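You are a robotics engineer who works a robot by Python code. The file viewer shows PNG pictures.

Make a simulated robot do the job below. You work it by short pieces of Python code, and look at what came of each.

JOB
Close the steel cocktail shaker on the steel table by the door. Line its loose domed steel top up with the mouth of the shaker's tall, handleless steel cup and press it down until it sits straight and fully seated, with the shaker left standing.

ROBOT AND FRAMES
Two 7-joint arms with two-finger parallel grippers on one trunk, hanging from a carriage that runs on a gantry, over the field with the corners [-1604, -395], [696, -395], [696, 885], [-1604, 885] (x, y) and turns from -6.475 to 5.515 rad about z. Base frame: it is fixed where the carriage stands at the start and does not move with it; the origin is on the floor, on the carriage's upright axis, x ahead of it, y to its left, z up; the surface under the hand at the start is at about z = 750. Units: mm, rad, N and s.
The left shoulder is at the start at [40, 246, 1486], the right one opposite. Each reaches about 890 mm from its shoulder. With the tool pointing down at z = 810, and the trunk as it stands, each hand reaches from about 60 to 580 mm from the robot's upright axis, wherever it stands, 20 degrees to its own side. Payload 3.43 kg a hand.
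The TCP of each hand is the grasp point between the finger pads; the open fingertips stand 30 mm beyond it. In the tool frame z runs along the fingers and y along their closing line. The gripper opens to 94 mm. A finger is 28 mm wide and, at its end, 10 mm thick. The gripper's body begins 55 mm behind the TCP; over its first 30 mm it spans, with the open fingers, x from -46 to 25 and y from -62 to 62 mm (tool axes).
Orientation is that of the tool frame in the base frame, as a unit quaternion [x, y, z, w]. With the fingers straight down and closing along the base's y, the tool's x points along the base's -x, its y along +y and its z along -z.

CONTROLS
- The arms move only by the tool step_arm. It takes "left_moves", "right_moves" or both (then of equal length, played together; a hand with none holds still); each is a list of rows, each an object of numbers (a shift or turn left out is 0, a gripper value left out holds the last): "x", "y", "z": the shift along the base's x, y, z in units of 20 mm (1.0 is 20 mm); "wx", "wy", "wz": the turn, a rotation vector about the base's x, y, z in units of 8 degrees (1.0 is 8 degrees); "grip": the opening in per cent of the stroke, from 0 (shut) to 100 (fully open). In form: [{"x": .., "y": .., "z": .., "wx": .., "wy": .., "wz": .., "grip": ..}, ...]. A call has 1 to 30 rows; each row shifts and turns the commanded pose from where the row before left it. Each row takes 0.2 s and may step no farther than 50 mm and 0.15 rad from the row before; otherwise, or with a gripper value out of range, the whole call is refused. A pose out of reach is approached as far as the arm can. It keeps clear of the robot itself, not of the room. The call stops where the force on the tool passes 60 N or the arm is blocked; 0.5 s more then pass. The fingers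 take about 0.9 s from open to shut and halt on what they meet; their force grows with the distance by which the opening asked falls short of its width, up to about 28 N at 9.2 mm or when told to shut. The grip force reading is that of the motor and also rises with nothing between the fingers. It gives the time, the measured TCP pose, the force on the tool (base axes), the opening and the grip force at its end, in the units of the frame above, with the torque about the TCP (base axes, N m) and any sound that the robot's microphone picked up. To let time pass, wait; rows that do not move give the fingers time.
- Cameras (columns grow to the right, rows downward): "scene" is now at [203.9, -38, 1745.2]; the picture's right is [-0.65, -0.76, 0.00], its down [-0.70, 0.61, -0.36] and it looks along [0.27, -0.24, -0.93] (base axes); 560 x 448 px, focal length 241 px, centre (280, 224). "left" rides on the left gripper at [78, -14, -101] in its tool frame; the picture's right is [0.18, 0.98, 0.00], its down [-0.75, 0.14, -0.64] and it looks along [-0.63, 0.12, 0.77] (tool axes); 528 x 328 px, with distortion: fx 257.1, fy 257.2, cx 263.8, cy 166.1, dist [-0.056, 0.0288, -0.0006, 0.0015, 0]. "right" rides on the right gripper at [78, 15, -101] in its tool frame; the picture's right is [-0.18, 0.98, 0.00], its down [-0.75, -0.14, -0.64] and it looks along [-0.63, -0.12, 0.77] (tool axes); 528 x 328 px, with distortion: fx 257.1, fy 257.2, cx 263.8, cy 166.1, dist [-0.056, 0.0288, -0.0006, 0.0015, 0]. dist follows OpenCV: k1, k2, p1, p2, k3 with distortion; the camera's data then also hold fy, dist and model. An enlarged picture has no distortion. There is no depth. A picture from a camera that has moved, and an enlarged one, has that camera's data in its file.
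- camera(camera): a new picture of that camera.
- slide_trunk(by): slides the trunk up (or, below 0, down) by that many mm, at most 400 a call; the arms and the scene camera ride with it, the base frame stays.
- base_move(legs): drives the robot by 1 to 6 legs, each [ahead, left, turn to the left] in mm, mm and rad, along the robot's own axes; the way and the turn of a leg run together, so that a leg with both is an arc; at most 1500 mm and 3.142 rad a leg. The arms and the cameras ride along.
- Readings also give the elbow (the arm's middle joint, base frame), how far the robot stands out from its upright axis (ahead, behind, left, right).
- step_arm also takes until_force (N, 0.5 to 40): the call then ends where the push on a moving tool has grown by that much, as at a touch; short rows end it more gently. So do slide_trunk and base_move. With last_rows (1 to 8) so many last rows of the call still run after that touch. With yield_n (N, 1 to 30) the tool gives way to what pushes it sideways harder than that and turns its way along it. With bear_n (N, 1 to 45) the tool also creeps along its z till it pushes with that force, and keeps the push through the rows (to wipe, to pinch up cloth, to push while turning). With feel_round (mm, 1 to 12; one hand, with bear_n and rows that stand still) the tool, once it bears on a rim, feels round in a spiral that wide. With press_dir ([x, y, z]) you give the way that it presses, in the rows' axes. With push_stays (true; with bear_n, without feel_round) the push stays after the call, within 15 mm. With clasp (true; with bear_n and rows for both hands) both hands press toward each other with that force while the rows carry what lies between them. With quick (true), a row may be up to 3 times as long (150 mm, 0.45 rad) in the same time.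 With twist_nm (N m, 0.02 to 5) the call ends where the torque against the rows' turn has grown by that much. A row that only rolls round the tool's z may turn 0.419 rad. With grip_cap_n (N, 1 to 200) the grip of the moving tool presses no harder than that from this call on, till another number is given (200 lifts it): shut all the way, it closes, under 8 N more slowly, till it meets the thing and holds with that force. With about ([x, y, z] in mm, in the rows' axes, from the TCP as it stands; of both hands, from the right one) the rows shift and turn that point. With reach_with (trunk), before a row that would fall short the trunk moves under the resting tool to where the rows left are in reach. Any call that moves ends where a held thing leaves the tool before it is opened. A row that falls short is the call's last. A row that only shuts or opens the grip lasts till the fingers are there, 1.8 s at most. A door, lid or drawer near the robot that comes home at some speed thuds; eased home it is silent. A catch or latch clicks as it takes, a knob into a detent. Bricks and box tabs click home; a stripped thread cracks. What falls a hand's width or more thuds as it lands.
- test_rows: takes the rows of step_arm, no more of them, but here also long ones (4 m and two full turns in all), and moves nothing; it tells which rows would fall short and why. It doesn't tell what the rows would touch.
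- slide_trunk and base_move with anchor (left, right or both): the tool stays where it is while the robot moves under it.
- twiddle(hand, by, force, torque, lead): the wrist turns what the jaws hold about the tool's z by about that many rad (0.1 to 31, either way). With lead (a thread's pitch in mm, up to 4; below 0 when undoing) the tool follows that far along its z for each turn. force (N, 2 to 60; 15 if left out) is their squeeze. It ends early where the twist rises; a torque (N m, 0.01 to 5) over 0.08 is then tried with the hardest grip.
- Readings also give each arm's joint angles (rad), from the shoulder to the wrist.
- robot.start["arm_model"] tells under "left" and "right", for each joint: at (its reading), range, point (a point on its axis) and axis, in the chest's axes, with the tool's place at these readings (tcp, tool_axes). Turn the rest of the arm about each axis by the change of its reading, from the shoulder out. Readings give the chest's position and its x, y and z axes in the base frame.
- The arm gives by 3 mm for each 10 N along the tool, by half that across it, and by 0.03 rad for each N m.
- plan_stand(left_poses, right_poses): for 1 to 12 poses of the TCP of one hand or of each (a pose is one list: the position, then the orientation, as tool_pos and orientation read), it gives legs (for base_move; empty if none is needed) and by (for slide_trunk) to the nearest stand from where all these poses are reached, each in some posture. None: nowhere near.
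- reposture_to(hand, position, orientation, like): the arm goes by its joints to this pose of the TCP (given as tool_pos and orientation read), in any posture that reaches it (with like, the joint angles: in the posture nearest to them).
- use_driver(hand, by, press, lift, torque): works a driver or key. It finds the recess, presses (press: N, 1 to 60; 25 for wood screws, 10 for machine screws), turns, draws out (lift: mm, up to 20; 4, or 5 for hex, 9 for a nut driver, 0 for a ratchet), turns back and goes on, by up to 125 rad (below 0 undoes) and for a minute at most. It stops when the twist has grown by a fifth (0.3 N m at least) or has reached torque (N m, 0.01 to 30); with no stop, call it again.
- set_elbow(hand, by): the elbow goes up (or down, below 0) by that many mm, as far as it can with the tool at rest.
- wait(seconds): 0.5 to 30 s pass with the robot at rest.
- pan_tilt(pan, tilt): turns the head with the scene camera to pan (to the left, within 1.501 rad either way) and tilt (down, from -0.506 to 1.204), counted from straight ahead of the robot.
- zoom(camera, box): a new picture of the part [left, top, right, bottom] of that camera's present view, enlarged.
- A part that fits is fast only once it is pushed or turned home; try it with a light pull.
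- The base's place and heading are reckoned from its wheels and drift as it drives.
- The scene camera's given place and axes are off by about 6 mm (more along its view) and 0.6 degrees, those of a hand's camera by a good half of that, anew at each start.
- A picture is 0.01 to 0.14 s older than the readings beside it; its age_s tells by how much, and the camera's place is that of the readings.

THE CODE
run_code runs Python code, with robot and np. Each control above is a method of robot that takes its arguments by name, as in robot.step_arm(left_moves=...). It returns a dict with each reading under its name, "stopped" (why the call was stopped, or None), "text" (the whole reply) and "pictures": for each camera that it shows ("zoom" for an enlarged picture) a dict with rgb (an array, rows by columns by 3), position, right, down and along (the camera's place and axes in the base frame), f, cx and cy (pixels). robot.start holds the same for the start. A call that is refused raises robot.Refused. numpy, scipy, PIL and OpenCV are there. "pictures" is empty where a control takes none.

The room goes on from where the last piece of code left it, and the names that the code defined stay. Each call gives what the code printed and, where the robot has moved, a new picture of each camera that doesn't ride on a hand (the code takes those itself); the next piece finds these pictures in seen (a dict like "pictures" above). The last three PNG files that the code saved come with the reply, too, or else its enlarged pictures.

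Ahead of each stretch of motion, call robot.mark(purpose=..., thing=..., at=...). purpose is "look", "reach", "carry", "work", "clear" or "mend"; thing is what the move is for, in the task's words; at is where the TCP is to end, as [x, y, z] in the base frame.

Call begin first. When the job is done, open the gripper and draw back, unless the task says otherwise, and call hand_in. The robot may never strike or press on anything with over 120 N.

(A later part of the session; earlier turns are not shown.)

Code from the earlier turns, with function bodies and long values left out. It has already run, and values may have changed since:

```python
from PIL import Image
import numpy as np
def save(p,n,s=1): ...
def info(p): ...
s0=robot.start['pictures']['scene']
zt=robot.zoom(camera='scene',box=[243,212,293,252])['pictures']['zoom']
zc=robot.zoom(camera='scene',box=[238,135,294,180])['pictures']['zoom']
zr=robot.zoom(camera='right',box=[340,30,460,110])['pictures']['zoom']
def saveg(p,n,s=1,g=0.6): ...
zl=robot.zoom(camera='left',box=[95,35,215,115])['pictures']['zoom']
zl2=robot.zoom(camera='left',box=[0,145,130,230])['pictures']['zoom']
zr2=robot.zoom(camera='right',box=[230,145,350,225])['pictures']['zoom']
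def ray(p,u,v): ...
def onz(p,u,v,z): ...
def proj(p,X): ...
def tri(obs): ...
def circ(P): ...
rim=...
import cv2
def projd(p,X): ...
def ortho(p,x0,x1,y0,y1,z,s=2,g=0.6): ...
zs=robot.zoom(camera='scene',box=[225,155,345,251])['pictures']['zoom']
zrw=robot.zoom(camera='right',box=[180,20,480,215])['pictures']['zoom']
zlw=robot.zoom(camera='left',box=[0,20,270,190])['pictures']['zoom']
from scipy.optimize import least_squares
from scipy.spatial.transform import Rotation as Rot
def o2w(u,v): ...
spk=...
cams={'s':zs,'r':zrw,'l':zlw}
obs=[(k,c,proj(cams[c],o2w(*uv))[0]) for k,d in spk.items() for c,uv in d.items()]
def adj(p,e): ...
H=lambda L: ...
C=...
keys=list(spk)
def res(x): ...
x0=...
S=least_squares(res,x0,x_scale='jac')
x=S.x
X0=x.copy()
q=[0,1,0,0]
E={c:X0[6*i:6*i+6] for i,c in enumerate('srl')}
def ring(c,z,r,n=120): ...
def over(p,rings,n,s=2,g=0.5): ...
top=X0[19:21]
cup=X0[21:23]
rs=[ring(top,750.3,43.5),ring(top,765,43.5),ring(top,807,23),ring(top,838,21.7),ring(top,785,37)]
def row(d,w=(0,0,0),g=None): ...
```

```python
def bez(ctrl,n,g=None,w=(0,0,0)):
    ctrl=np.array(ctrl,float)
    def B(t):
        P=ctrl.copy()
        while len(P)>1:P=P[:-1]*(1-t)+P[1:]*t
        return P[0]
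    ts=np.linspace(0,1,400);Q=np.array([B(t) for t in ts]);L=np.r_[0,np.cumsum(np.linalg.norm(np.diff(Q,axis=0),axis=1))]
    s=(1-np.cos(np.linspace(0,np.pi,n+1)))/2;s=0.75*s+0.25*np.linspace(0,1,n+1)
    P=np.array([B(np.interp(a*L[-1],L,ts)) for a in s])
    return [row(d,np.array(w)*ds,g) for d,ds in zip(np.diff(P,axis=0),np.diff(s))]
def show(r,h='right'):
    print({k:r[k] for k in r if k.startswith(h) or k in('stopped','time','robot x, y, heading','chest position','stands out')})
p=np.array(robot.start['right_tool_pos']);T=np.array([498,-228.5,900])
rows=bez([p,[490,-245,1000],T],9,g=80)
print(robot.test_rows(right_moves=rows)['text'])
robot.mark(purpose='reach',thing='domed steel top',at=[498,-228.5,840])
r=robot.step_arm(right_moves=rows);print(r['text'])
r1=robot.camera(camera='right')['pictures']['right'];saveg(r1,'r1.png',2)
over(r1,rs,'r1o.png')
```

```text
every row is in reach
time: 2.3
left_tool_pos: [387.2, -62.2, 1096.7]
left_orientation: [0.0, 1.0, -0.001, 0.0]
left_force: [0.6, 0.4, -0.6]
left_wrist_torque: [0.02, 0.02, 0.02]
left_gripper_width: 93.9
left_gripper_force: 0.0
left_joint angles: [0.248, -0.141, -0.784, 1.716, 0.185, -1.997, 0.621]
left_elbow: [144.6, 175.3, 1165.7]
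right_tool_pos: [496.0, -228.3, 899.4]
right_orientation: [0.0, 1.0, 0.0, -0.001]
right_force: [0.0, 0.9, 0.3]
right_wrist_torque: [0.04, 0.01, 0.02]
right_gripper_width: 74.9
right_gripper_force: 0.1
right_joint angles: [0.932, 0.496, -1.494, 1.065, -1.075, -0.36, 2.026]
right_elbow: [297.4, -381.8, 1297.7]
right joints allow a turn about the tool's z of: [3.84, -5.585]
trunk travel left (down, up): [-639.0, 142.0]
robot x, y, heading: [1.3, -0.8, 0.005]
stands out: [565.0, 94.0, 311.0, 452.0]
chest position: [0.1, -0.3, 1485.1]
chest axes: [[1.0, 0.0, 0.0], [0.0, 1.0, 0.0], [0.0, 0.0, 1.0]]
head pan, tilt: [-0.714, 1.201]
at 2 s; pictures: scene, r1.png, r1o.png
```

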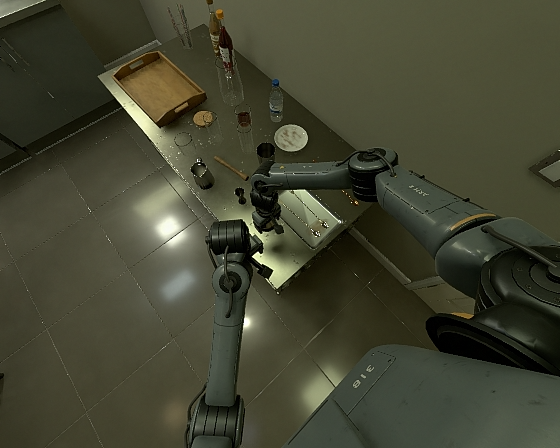

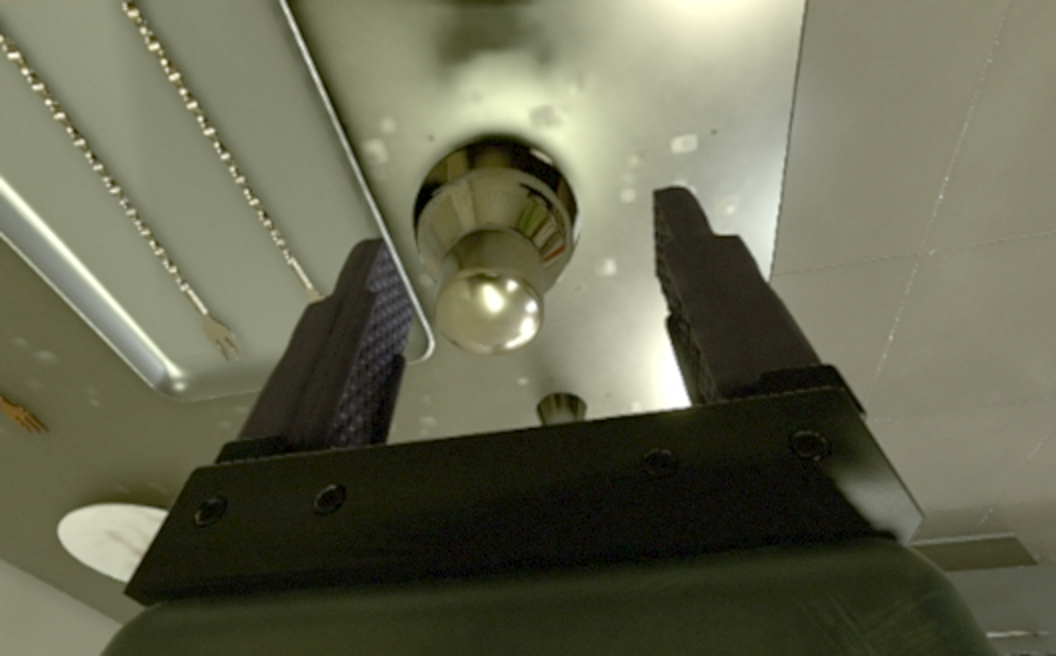

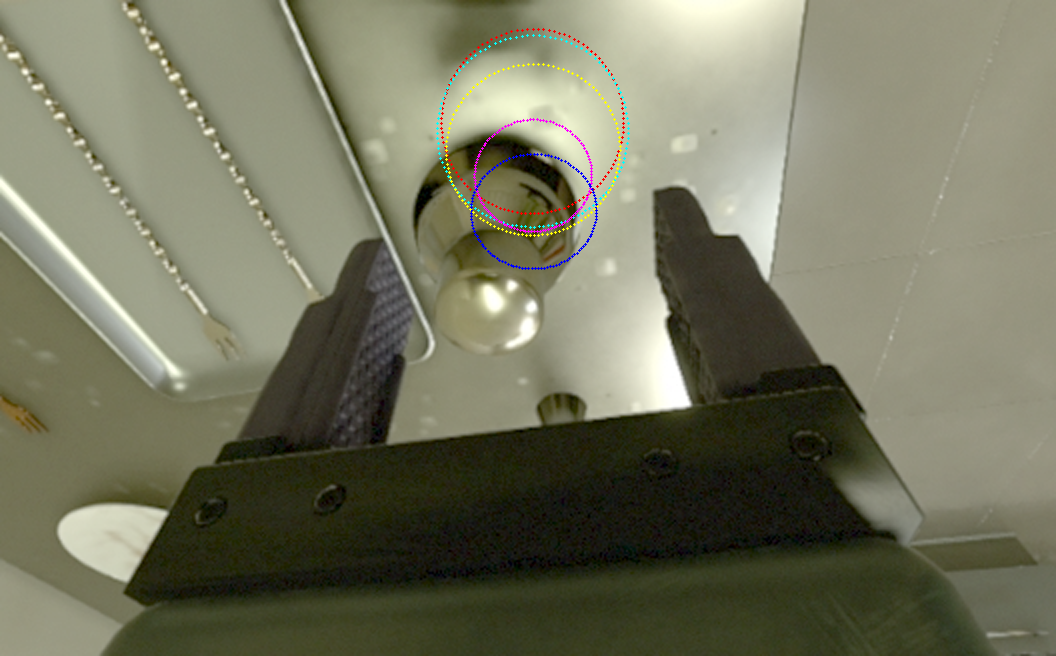

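```python
print(info(r1))
rr=robot.camera(camera='right');print(rr['text']);r1b=rr['pictures']['right'];print(info(r1b))
over(r1b,rs,'r1o.png')
l1=robot.camera(camera='left')['pictures']['left'];print(info(l1));over(l1,rs,'l1o.png')
z1=robot.zoom(camera='right',box=[160,50,360,190])['pictures']['zoom'];print(info(z1));over(z1,rs,'z1o.png')
```

```text
{'position': array([ 416.3, -214.9, 1000.3]), 'right': array([ 0.1844,  0.9829, -0.0005]), 'down': array([ 0.7543, -0.1411,  0.6411]), 'along': array([ 0.63  , -0.1185, -0.7675]), 'f': 257.1, 'cx': 263.8, 'cy': 166.1, 'fy': 257.2, 'dist': array([-0.056 ,  0.0288, -0.0006,  0.0015,  0.    ]), 'model': 'radial', 'age_s': 0.097}
taken
{'position': array([ 416.3, -214.9, 1000.3]), 'right': array([ 0.1844,  0.9829, -0.0005]), 'down': array([ 0.7543, -0.1411,  0.6411]), 'along': array([ 0.63  , -0.1185, -0.7675]), 'f': 257.1, 'cx': 263.8, 'cy': 166.1, 'fy': 257.2, 'dist': array([-0.056 ,  0.0288, -0.0006,  0.0015,  0.    ]), 'model': 'radial', 'age_s': 0.097}
{'position': array([ 309.9,  -75.5, 1195.9]), 'right': array([-0.1843,  0.9828,  0.0007]), 'down': array([0.7537, 0.1409, 0.6418]), 'along': array([ 0.6308,  0.1188, -0.7668]), 'f': 257.1, 'cx': 263.8, 'cy': 166.1, 'fy': 257.2, 'dist': array([-0.056 ,  0.0288, -0.0006,  0.0015,  0.    ]), 'model': 'radial', 'age_s': 0.07}
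{'position': array([ 416.3, -214.9, 1000.3]), 'right': array([ 0.1844,  0.9829, -0.0005]), 'down': array([ 0.7543, -0.1411,  0.6411]), 'along': array([ 0.63  , -0.1185, -0.7675]), 'f': 593.5, 'cx': 273.6, 'cy': 272.5, 'age_s': 0.097}
at 2 s; pictures: r1o.png, l1o.png, z1o.png
```

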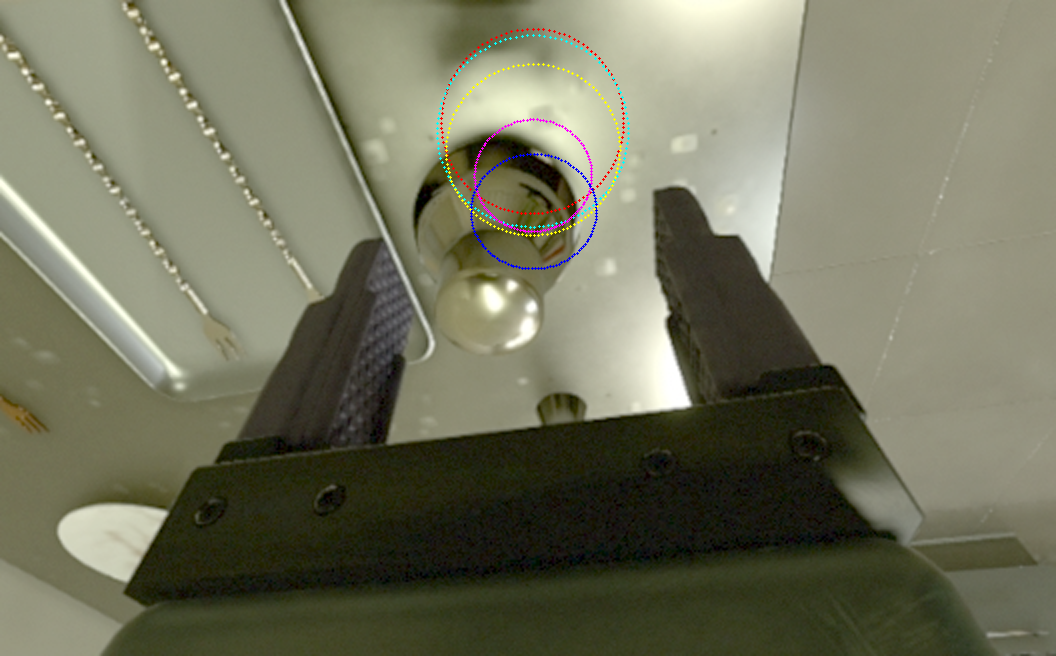

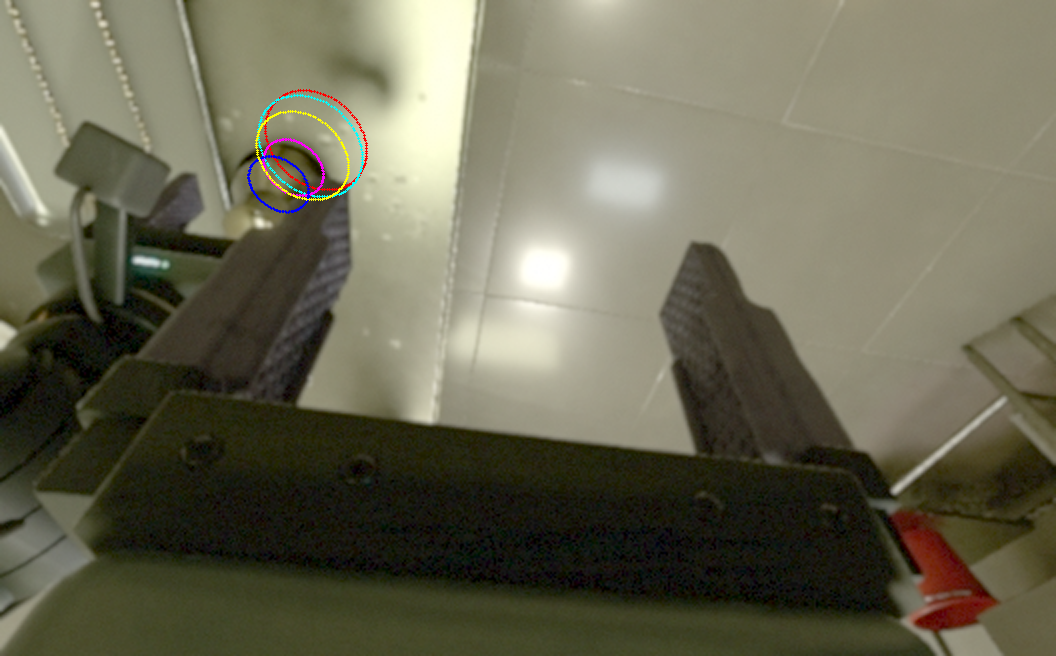

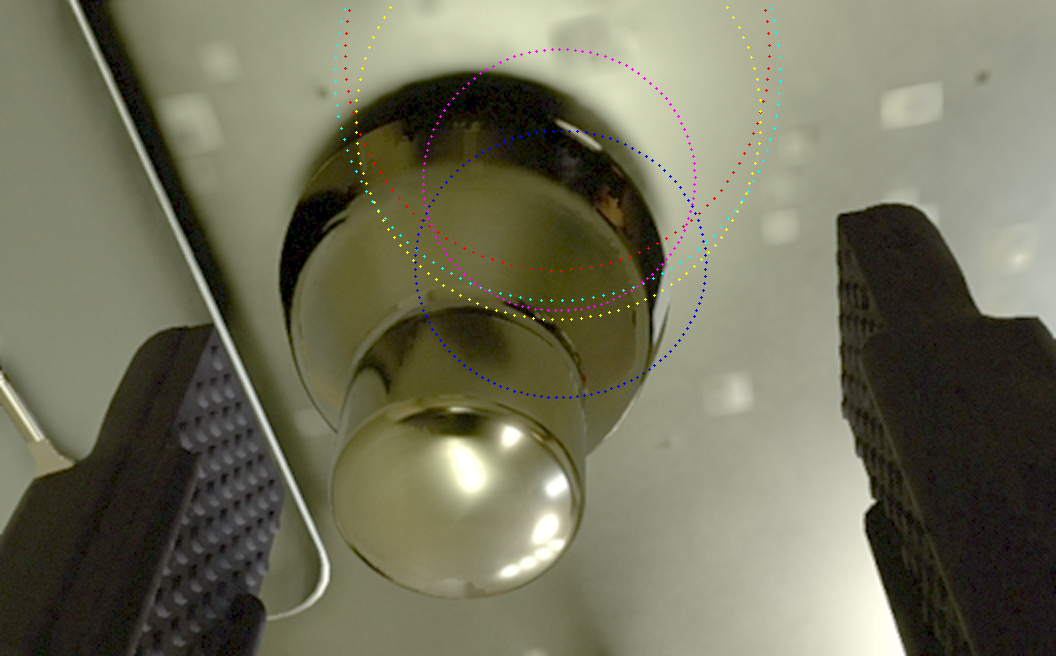

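```python
z1a=adj(z1,E['r'])
capt=H([(331,495),(345,545),(395,584),(460,598),(530,582),(572,545),(584,495)])
capb=H([(350,372),(385,322),(460,300),(530,317),(578,372)])
rimp=H([(279,280),(295,200),(345,130),(410,86),(480,73),(560,98),(630,165),(665,250),(668,300)])
print(circ([onz(z1a,u,v,838.2) for u,v in capt]))
print(circ([onz(z1a,u,v,806.9) for u,v in capb]))
print(circ([onz(z1a,u,v,760) for u,v in rimp]))
print('speck A',onz(z1a,192/2,125/2,750.3),X0[33:35],'B',onz(z1a,220/2,62/2,750.3),X0[35:37],'M',onz(z1a,982/2,76/2,750.3),X0[-2:])
zl1=robot.zoom(camera='left',box=[80,55,200,135])['pictures']['zoom']
zs1=robot.zoom(camera='scene',box=[170,110,350,254])['pictures']['zoom'];saveg(zs1,'zs1.png',1.5)
c1=circ([onz(z1a,u,v,838.2) for u,v in capt])[0]
def toprings(c,z0=750.3): return [ring(c,z0,40),ring(c,z0+13,42.5),ring(c,z0+56.6,22.5),ring(c,z0+87.8,21.5),ring(c,z0+31,37.5)]
over(z1a,toprings(c1),'z1o.png');over(adj(zl1,E['l']),toprings(c1),'zl1o.png')
```

```text
(array([ 538.7, -252.1]), np.float64(22.1), array([-0.3,  0.3,  0.1, -0.1, -0.1,  0.1,  0.1]))
(array([ 538.6, -252.2]), np.float64(23.0), array([-0. ,  0.1, -0.2,  0.1, -0. ]))
(array([ 535. , -251.3]), np.float64(42.9), array([ 1.1, -1.1, -1.3,  0.4,  1.4,  0.5, -1.1, -0.7,  0.7]))
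speck A [ 494.4155 -304.3254  750.3   ] [ 494.592  -303.5213] B [ 483.1174 -293.8442  750.3   ] [ 483.2775 -293.3378] M [ 514.8588 -139.3324  750.3   ] [ 515.6783 -139.3443]
at 2 s; pictures: zs1.png, z1o.png, zl1o.png
```

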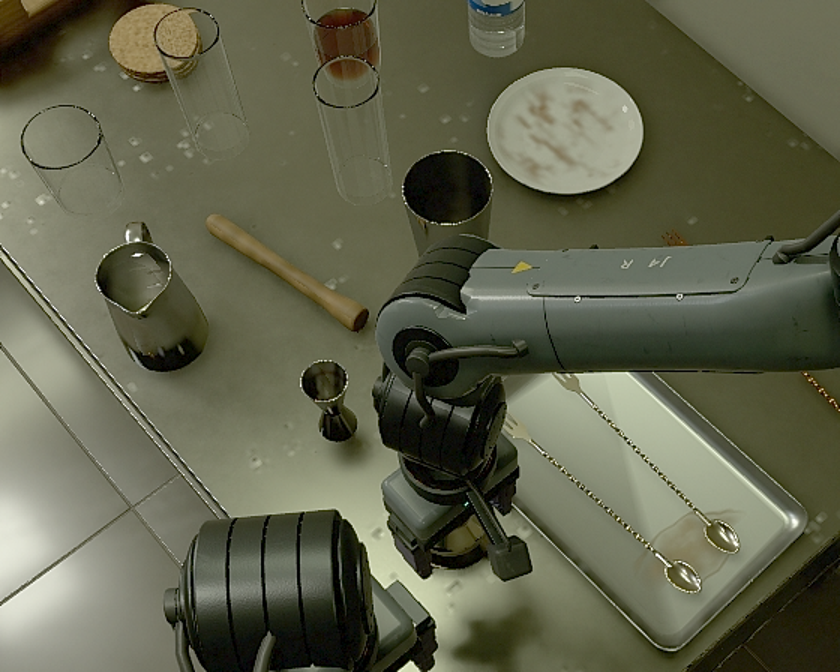

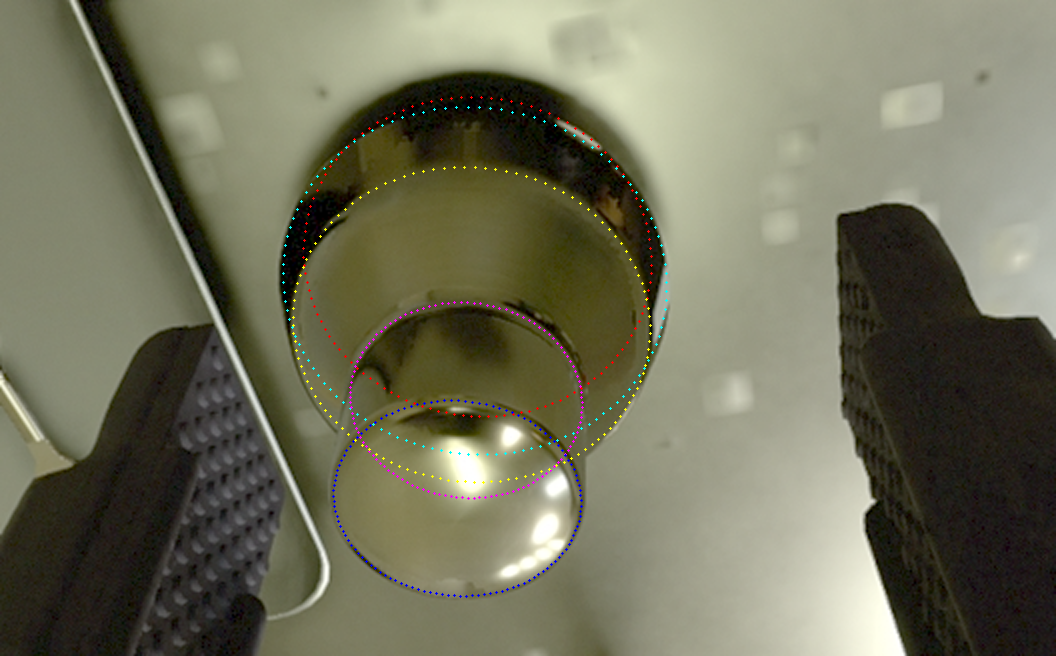

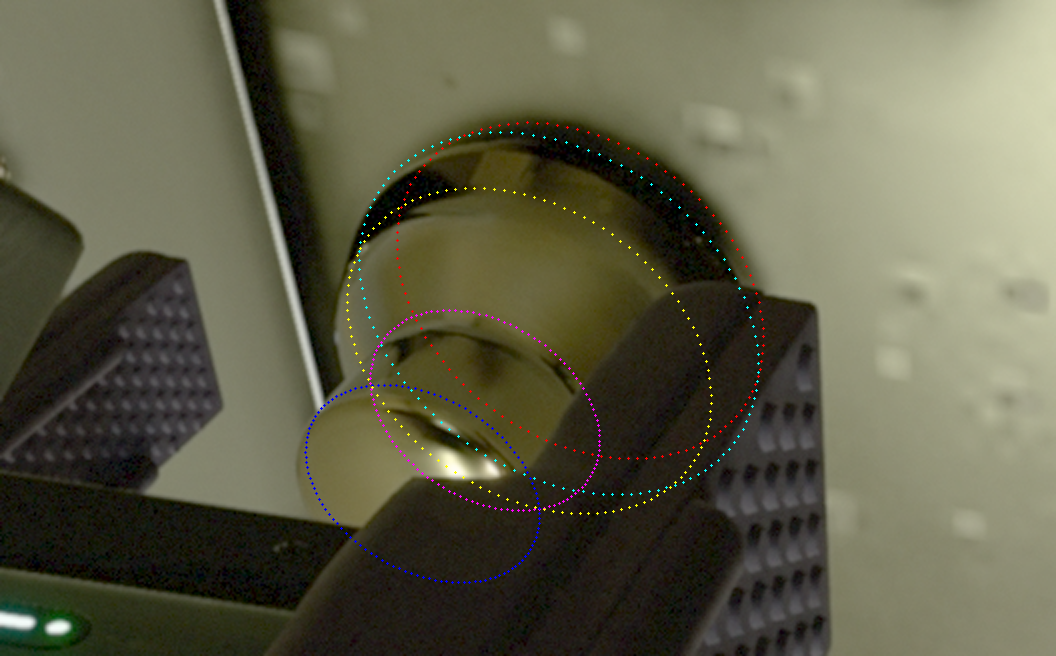

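```python
tcp=np.array(r['right_tool_pos'])
for nm,p_ in (('raw',z1),('adj',z1a)):
    print(nm,[ (onz(p_,u/2,v/2,tcp[2]-30)-tcp).round(1) for u,v in [(214,324),(284,490),(838,214),(843,410)]])
zl1a=adj(zl1,E['l'])
print('tip near',tri([(z1a,214/2,324/2),(zl1a,187/2,262/2)])[0]-tcp,'far',tri([(z1a,284/2,490/2),(zl1a,223/2,408/2)])[0]-tcp)
for a,b in [((192,125),(303,60)),((321,92),(449,81)),((583,42),(716,127)),((729,393),(0,0))]:
    print(onz(z1a,a[0]/2,a[1]/2,750.3),onz(zl1a,b[0]/2,b[1]/2,750.3))
capl=H([(296,462),(305,500),(330,522),(305,425),(330,398),(370,388)])
for z_ in (832,835,838,841,844):
    c,R_,_=circ([onz(z1a,u,v,z_) for u,v in capt]);print(z_,c,R_,[round(np.linalg.norm(onz(zl1a,u,v,z_)[:2]-c)-R_,1) for u,v in capl])
zf=robot.zoom(camera='right',box=[160,100,260,170])['pictures']['zoom'];saveg(zf,'a.png',2,0.45)
zg=robot.zoom(camera='right',box=[190,55,300,125])['pictures']['zoom'];saveg(zg,'b.png',2,0.4)
saveg(zl1,'c.png',2,0.5)
print(robot.test_rows(right_moves=[row([43,-24,-15]),row([0,0,-47]),row([0,0,200])])['text'])
```

```text
raw [array([-15.1, -40.9, -30. ]), array([ 11.3, -40.8, -30. ]), array([-15.4,  35.8, -30. ]), array([ 12.2,  35.6, -30. ])]
adj [array([-14.2, -39.9, -30. ]), array([ 12.4, -39.7, -30. ]), array([-14.6,  37.6, -30. ]), array([ 13.4,  37.5, -30. ])]
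tip near [-14.1578 -39.6951 -29.4616] far [ 13.0045 -40.028  -30.3958]
[ 494.4155 -304.3254  750.3   ] [ 494.588 -304.251  750.3  ]
[ 492.7907 -275.2752  750.3   ] [ 493.4766 -274.5789  750.3   ]
[ 492.9222 -219.7677  750.3   ] [ 493.0746 -219.3969  750.3   ]
[ 582.7602 -197.6918  750.3   ] [ 493.3547 -363.6502  750.3   ]
832 [ 543.3 -253.6] 23.0 [np.float64(2.4), np.float64(3.1), np.float64(0.9), np.float64(1.4), np.float64(0.7), np.float64(-0.5)]
835 [ 541.1 -252.9] 22.5 [np.float64(1.9), np.float64(2.7), np.float64(0.7), np.float64(0.8), np.float64(0.3), np.float64(-0.7)]
838 [ 538.8 -252.2] 22.1 [np.float64(1.3), np.float64(2.3), np.float64(0.4), np.float64(0.2), np.float64(-0.3), np.float64(-1.1)]
841 [ 536.6 -251.5] 21.7 [np.float64(0.7), np.float64(1.8), np.float64(0.1), np.float64(-0.4), np.float64(-0.8), np.float64(-1.4)]
844 [ 534.3 -250.8] 21.3 [np.float64(0.1), np.float64(1.4), np.float64(-0.1), np.float64(-1.1), np.float64(-1.4), np.float64(-1.7)]
every row is in reach
at 2 s; pictures: scene, a.png, b.png, c.png
```

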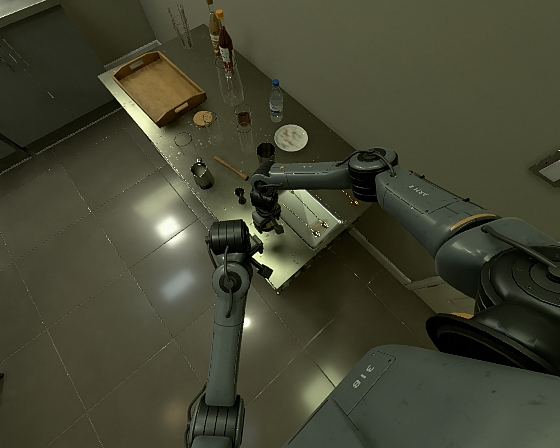

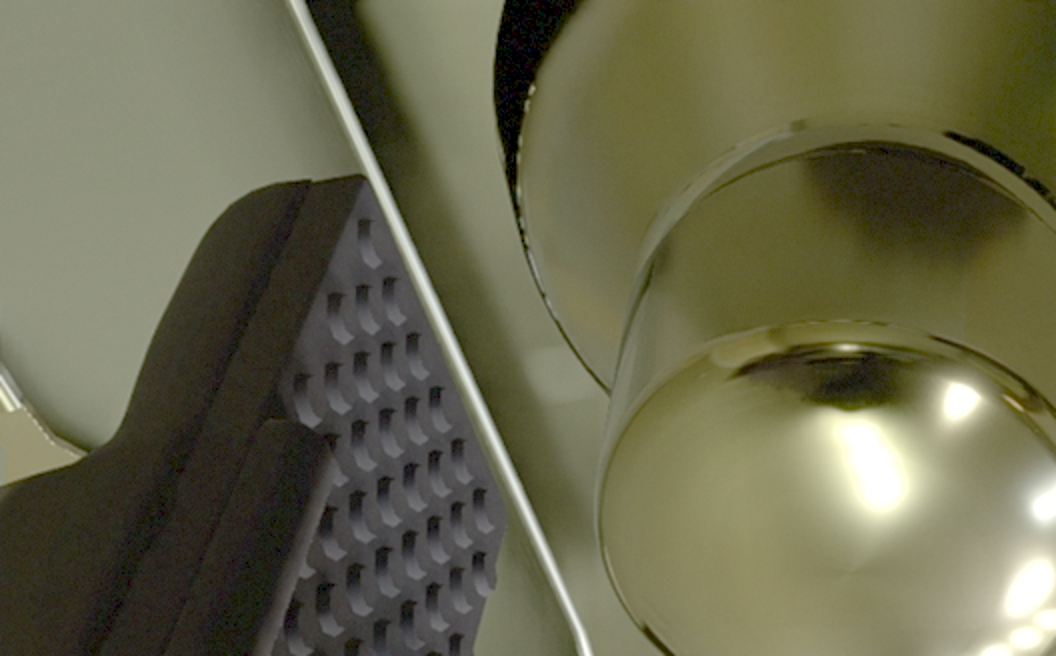

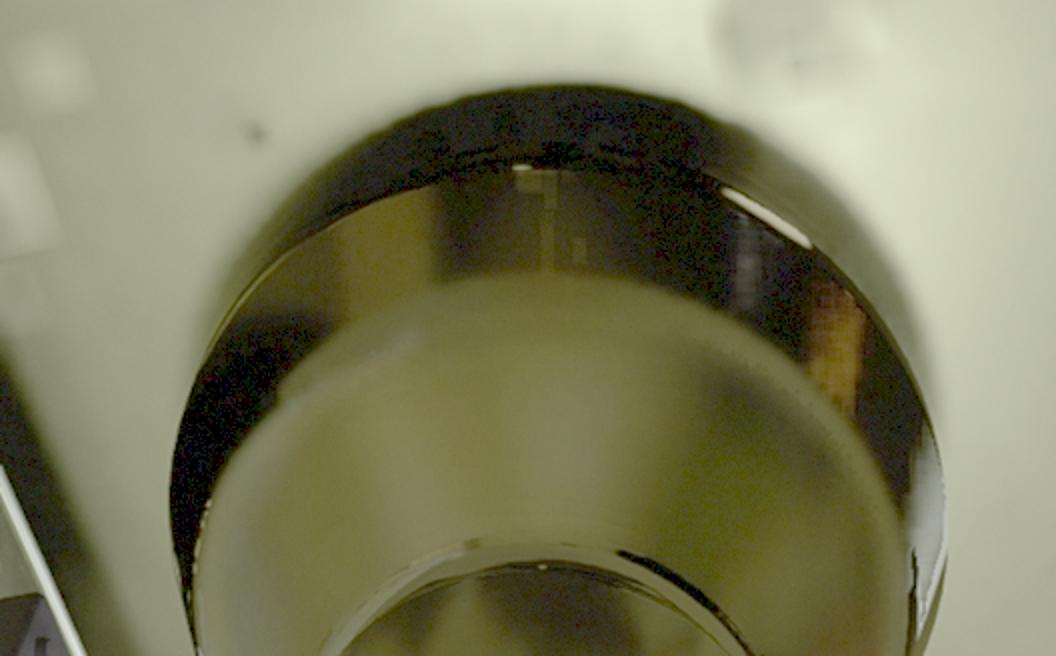

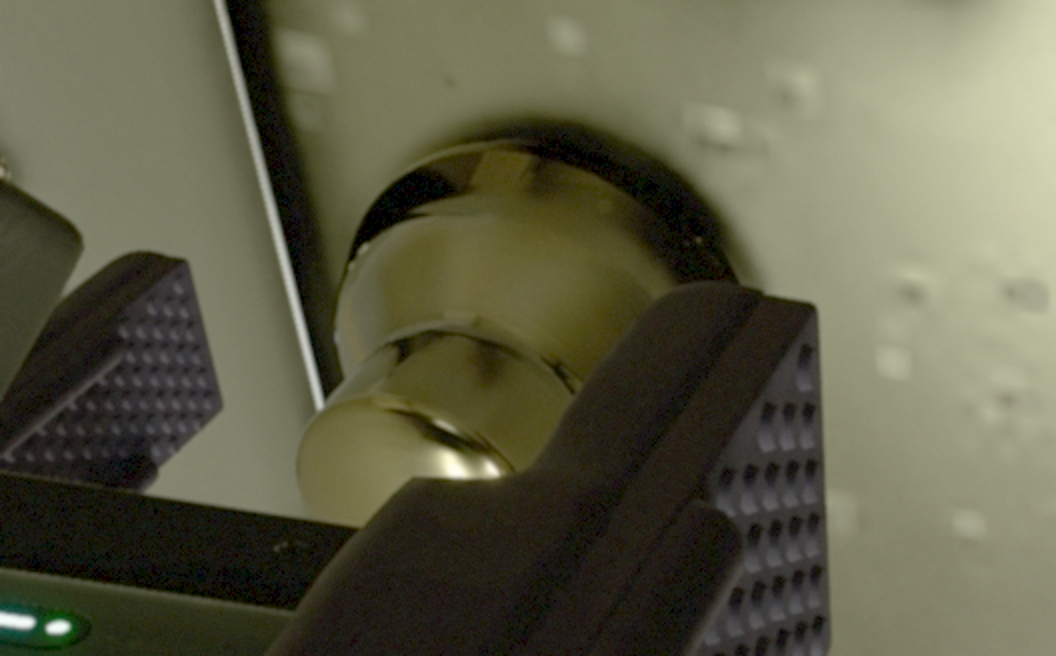

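```python
p=np.array(r['right_tool_pos']);T=np.array([538.5,-251,840])
robot.mark(purpose='reach',thing='domed steel top',at=T.tolist())
r=robot.step_arm(right_moves=bez([p,[T[0],T[1],893],[T[0],T[1],885],T],7));show(r)
z2=robot.zoom(camera='right',box=[140,40,380,220])['pictures']['zoom'];z2a=adj(z2,E['r'])
over(z2a,toprings([538,-252]),'z2o.png')
```

```text
{'stopped': None, 'time': 4.3, 'right_tool_pos': [540.8, -250.9, 841.1], 'right_orientation': [0.001, 1.0, 0.0, 0.0], 'right_force': [0.4, -0.9, 0.4], 'right_wrist_torque': [0.03, 0.01, -0.01], 'right_gripper_width': 74.9, 'right_gripper_force': 0.0, 'right_joint angles': [0.944, 0.08, -1.796, 0.194, -0.901, 0.112, 1.798], 'right_elbow': [309.6, -244.3, 1278.6], "right joints allow a turn about the tool's z of": [1.047, -5.411], 'robot x, y, heading': [1.3, -0.8, 0.005], 'stands out': [587.0, 94.0, 311.0, 315.0], 'chest position': [-0.0, -0.6, 1485.5]}
at 4 s; pictures: scene, z2o.png
```

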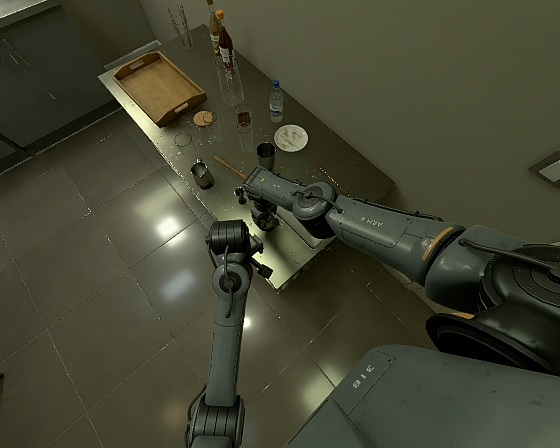

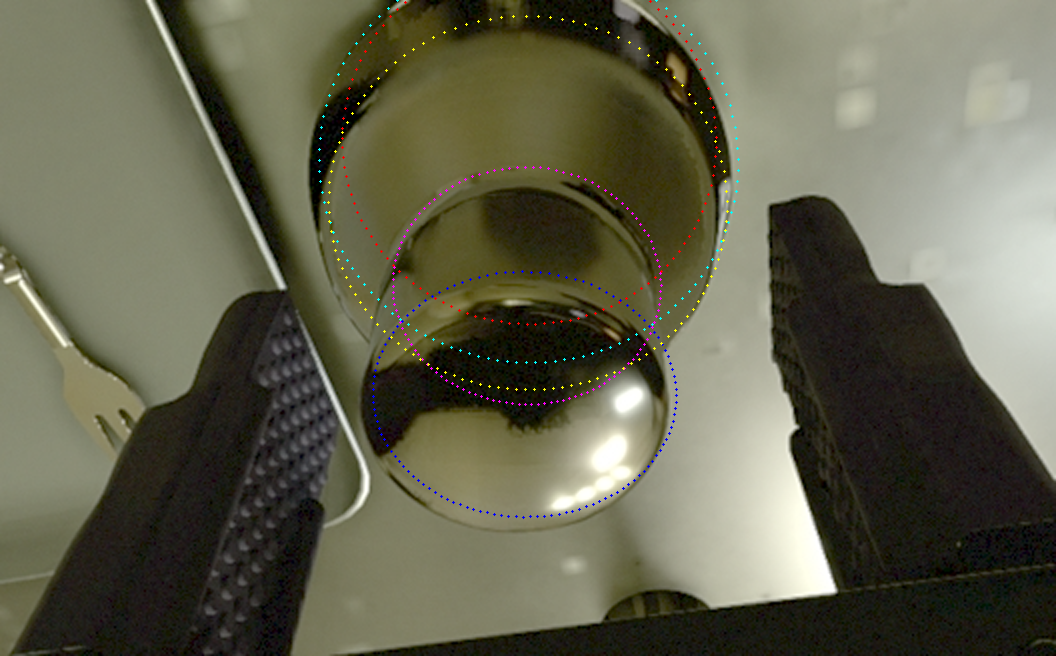

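```python
cp=H([(361,405),(378,462),(440,515),(520,531),(600,512),(655,460),(671,405)])
for z_ in (836,838,840): print(z_,circ([onz(z2a,u,v,z_) for u,v in cp]))
tcp=np.array(r['right_tool_pos'])
print([(onz(z2a,u/2,v/2,tcp[2]-30)).round(1) for u,v in [(287,290),(770,206)]])
robot.mark(purpose='reach',thing='domed steel top',at=[540,-252,840])
r=robot.step_arm(right_moves=[row([-0.5,-1.2,-1],g=55),row([0,0,0],g=0)]);print(r['text'])
z3=robot.zoom(camera='right',box=[120,0,410,200])['pictures']['zoom'];saveg(z3,'z3.png',2,0.5)
```

```text
836 (array([ 541.8, -254.1]), np.float64(22.6), array([-0. , -0. ,  0.1, -0. ,  0. , -0.2,  0.2]))
838 (array([ 540.3, -253.8]), np.float64(22.2), array([-0. , -0. ,  0.1, -0. ,  0. , -0.2,  0.2]))
840 (array([ 538.8, -253.4]), np.float64(21.8), array([-0. , -0. ,  0.1, -0. ,  0. , -0.2,  0.2]))
[array([ 527.3, -289.5,  811.1]), array([ 527.3, -211.8,  811.1])]
time: 5.6
left_tool_pos: [387.3, -62.2, 1096.8]
left_orientation: [0.0, 1.0, -0.001, 0.0]
left_force: [0.3, -0.2, -0.7]
left_wrist_torque: [0.01, -0.02, -0.01]
left_gripper_width: 93.9
left_gripper_force: 0.0
left_joint angles: [0.248, -0.141, -0.784, 1.714, 0.185, -1.995, 0.621]
left_elbow: [144.6, 175.3, 1165.7]
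right_tool_pos: [540.5, -250.2, 839.3]
right_orientation: [0.0, 1.0, 0.001, 0.001]
right_force: [-0.6, 0.4, 0.2]
right_wrist_torque: [0.03, 0.02, 0.02]
right_gripper_width: 45.2
right_gripper_force: 27.9
right_joint angles: [0.942, 0.082, -1.819, 0.199, -0.89, 0.126, 1.812]
right_elbow: [311.4, -242.5, 1277.3]
right joints allow a turn about the tool's z of: [1.047, -5.411]
trunk travel left (down, up): [-639.0, 142.0]
robot x, y, heading: [1.3, -0.8, 0.005]
stands out: [587.0, 94.0, 311.0, 315.0]
chest position: [0.1, -0.3, 1485.5]
chest axes: [[1.0, 0.0, 0.0], [0.0, 1.0, 0.0], [0.0, 0.0, 1.0]]
head pan, tilt: [-0.714, 1.201]
at 6 s; pictures: scene, z3.png
```

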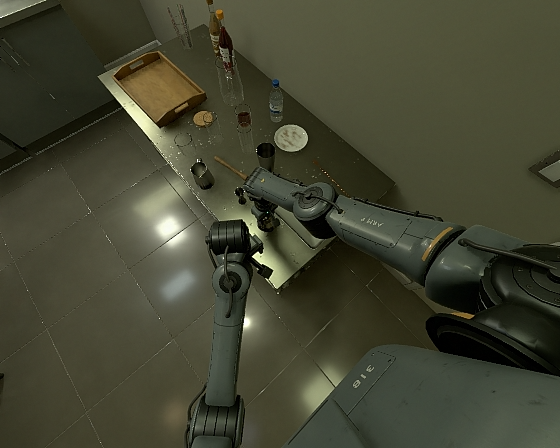

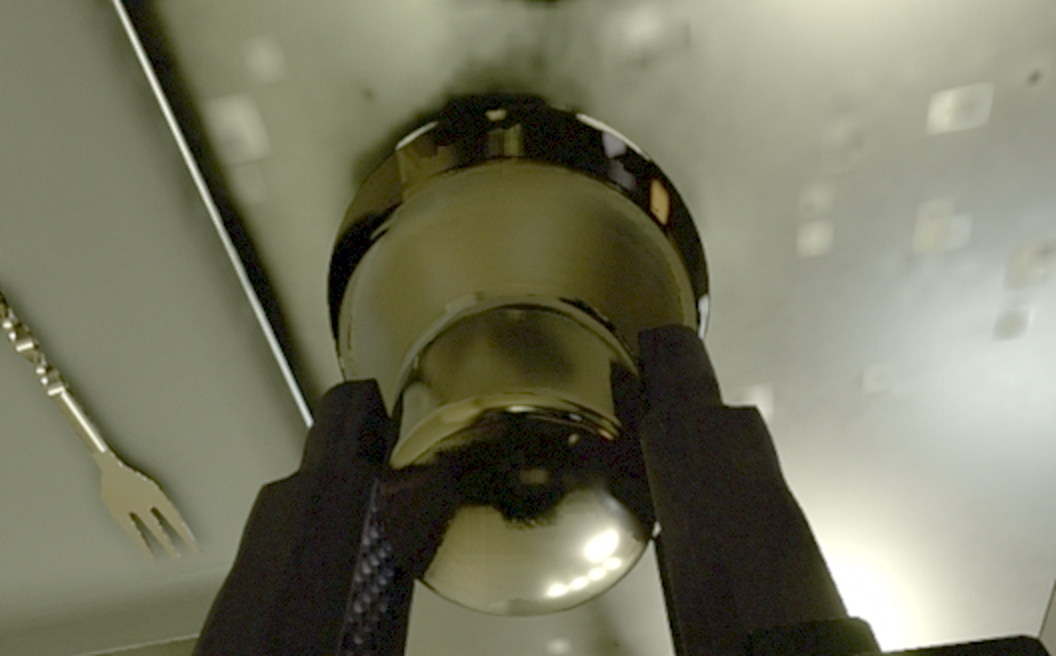

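```python
g3=dict(tcp=np.array(r['right_tool_pos']))
p=np.array(r['right_tool_pos']);T=np.array([480,-285,1018])
rows=bez([p,[p[0],p[1],930],T],8)
t=robot.test_rows(right_moves=rows)['text'];print(t)
robot.mark(purpose='carry',thing='domed steel top',at=[755,-437,1018])
r=robot.step_arm(right_moves=rows);show(r)
z4=robot.zoom(camera='right',box=[120,0,410,200])['pictures']['zoom'];saveg(z4,'z4.png',2,0.5)
if r['stopped'] is None and r['right_gripper_width']>42 and r['right_tool_pos'][2]>1010:
    zl4=robot.zoom(camera='left',box=[0,50,150,150])['pictures']['zoom'];saveg(zl4,'zl4.png',2,0.5)
    zs4=robot.zoom(camera='scene',box=[230,125,350,221])['pictures']['zoom'];over(adj(zs4,E['s']),[ring(cup,892.7,41.3)],'zs4.png')
```

```text
every row is in reach
{'stopped': None, 'time': 7.6, 'right_tool_pos': [480.0, -285.7, 1017.4], 'right_orientation': [-0.001, 1.0, 0.001, 0.0], 'right_force': [-0.6, -0.3, -0.6], 'right_wrist_torque': [0.01, 0.0, 0.01], 'right_gripper_width': 45.2, 'right_gripper_force': 28.5, 'right_joint angles': [1.079, 0.791, -1.463, 1.492, -1.288, -0.316, 2.21], 'right_elbow': [272.5, -465.4, 1364.6], "right joints allow a turn about the tool's z of": [0.873, -5.585], 'robot x, y, heading': [1.3, -0.8, 0.005], 'stands out': [553.0, 94.0, 311.0, 539.0], 'chest position': [-1.1, -0.5, 1486.6]}
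at 8 s; pictures: scene, z4.png, zl4.png, zs4.png
```

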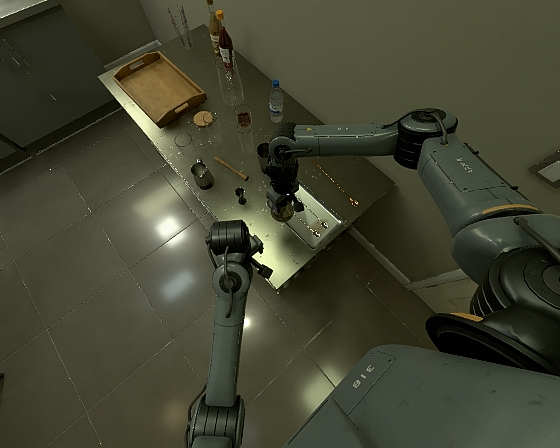

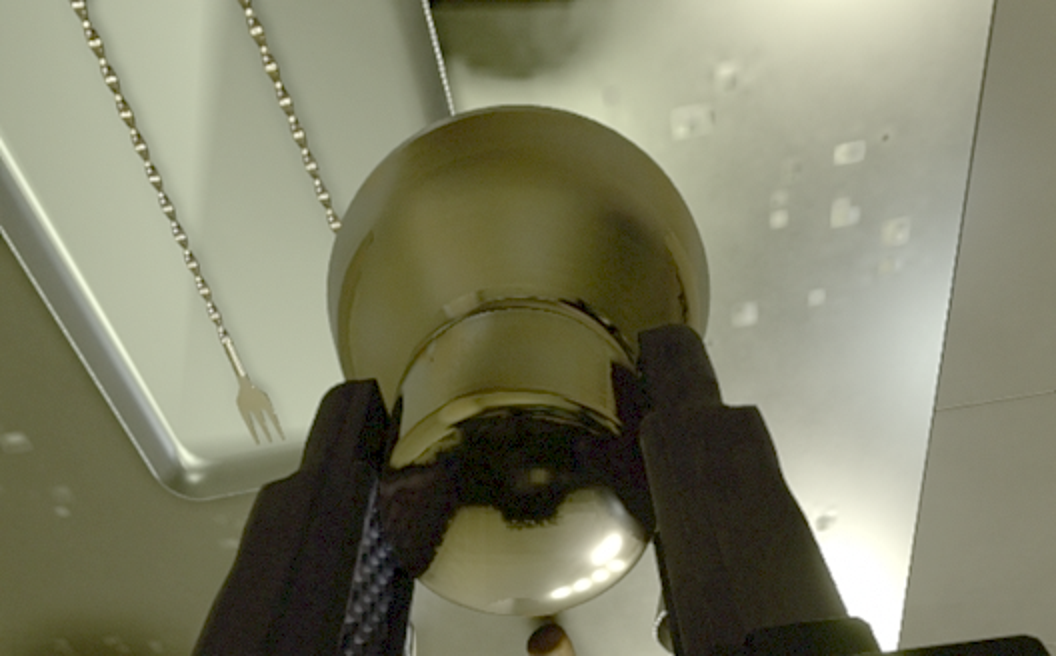

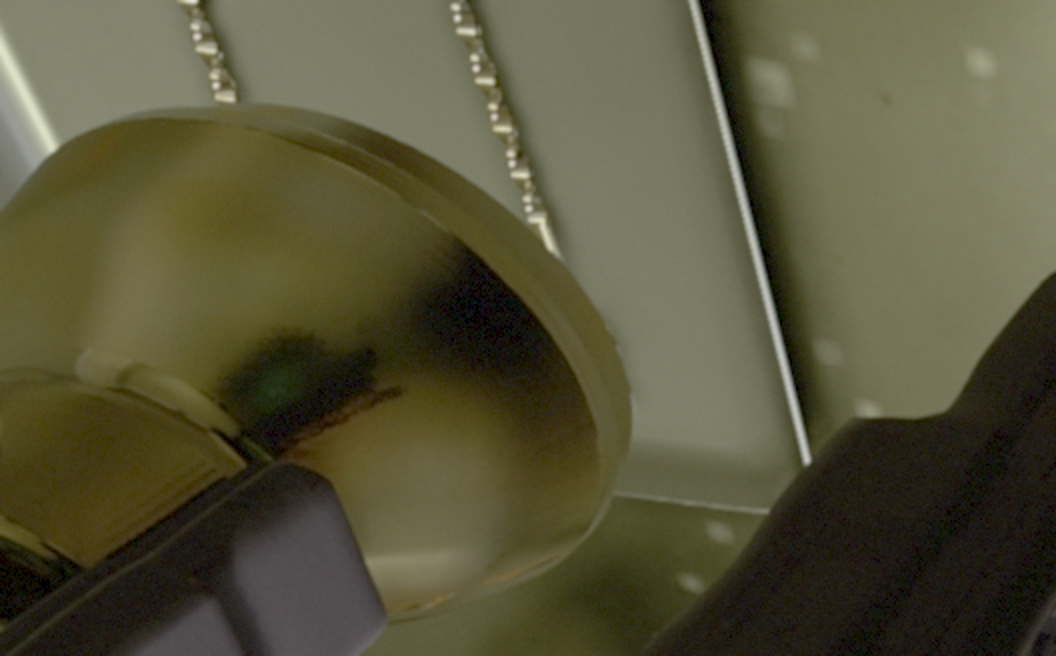

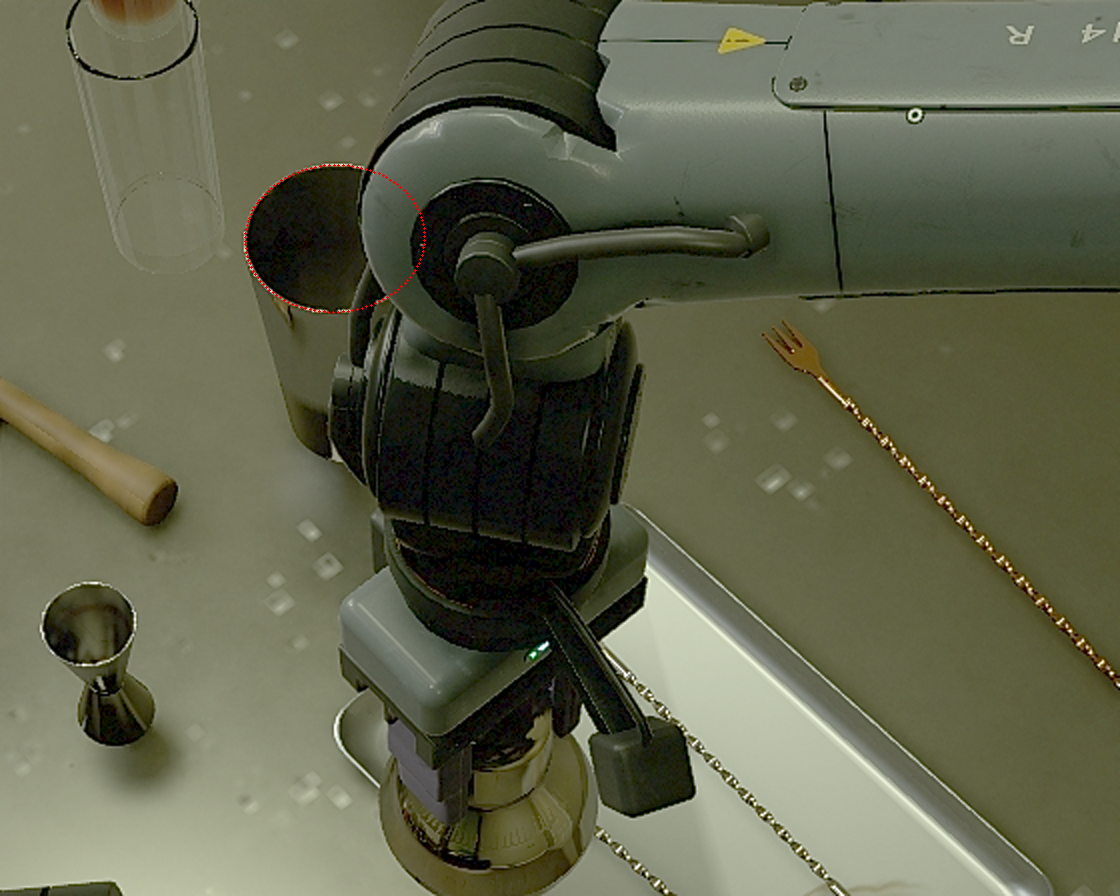

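```python
robot.mark(purpose='carry',thing='domed steel top',at=[755,-437,1018])
r=robot.base_move(legs=[[275,-151,0]]);print(r['text'])
def look(tag):
    a=robot.zoom(camera='right',box=[170,0,370,130])['pictures']['zoom']
    b=robot.zoom(camera='left',box=[0,40,150,150])['pictures']['zoom']
    u,v=proj(robot.camera(camera='scene')['pictures']['scene'],np.array(r['right_tool_pos'][:2]+[915]))[0]
    c=robot.zoom(camera='scene',box=[int(u-30),int(v-24),int(u+30),int(v+24)])['pictures']['zoom']
    for p_,n in zip((a,b,c),'rls'): saveg(p_,f'{tag}{n}.png',2,0.5)
    return a,b,c
v5=look('v5')
```

```text
time: 11.1
left_tool_pos: [663.3, -213.5, 1097.0]
left_orientation: [-0.001, 1.0, -0.001, 0.0]
left_force: [0.2, 0.3, 0.0]
left_wrist_torque: [-0.01, 0.0, 0.0]
left_gripper_width: 93.9
left_gripper_force: 0.0
left_joint angles: [0.295, -0.106, -0.862, 1.705, 0.379, -2.004, 0.511]
left_elbow: [433.0, 34.9, 1172.8]
right_tool_pos: [755.5, -439.2, 1018.7]
right_orientation: [-0.001, 1.0, 0.001, 0.0]
right_force: [-0.4, -0.2, -1.0]
right_wrist_torque: [-0.02, 0.03, 0.02]
right_gripper_width: 45.2
right_gripper_force: 27.7
right_joint angles: [1.08, 0.791, -1.463, 1.494, -1.29, -0.314, 2.21]
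right_elbow: [552.2, -617.8, 1365.9]
trunk travel left (down, up): [-639.0, 142.0]
robot x, y, heading: [276.9, -152.6, 0.002]
stands out: [554.0, 94.0, 310.0, 539.0]
chest position: [277.5, -153.0, 1485.3]
chest axes: [[1.0, 0.0015, 0.0], [-0.0015, 1.0, 0.0], [0.0, 0.0, 1.0]]
head pan, tilt: [-0.714, 1.201]
at 11 s; pictures: scene, v5r.png, v5l.png, v5s.png
```

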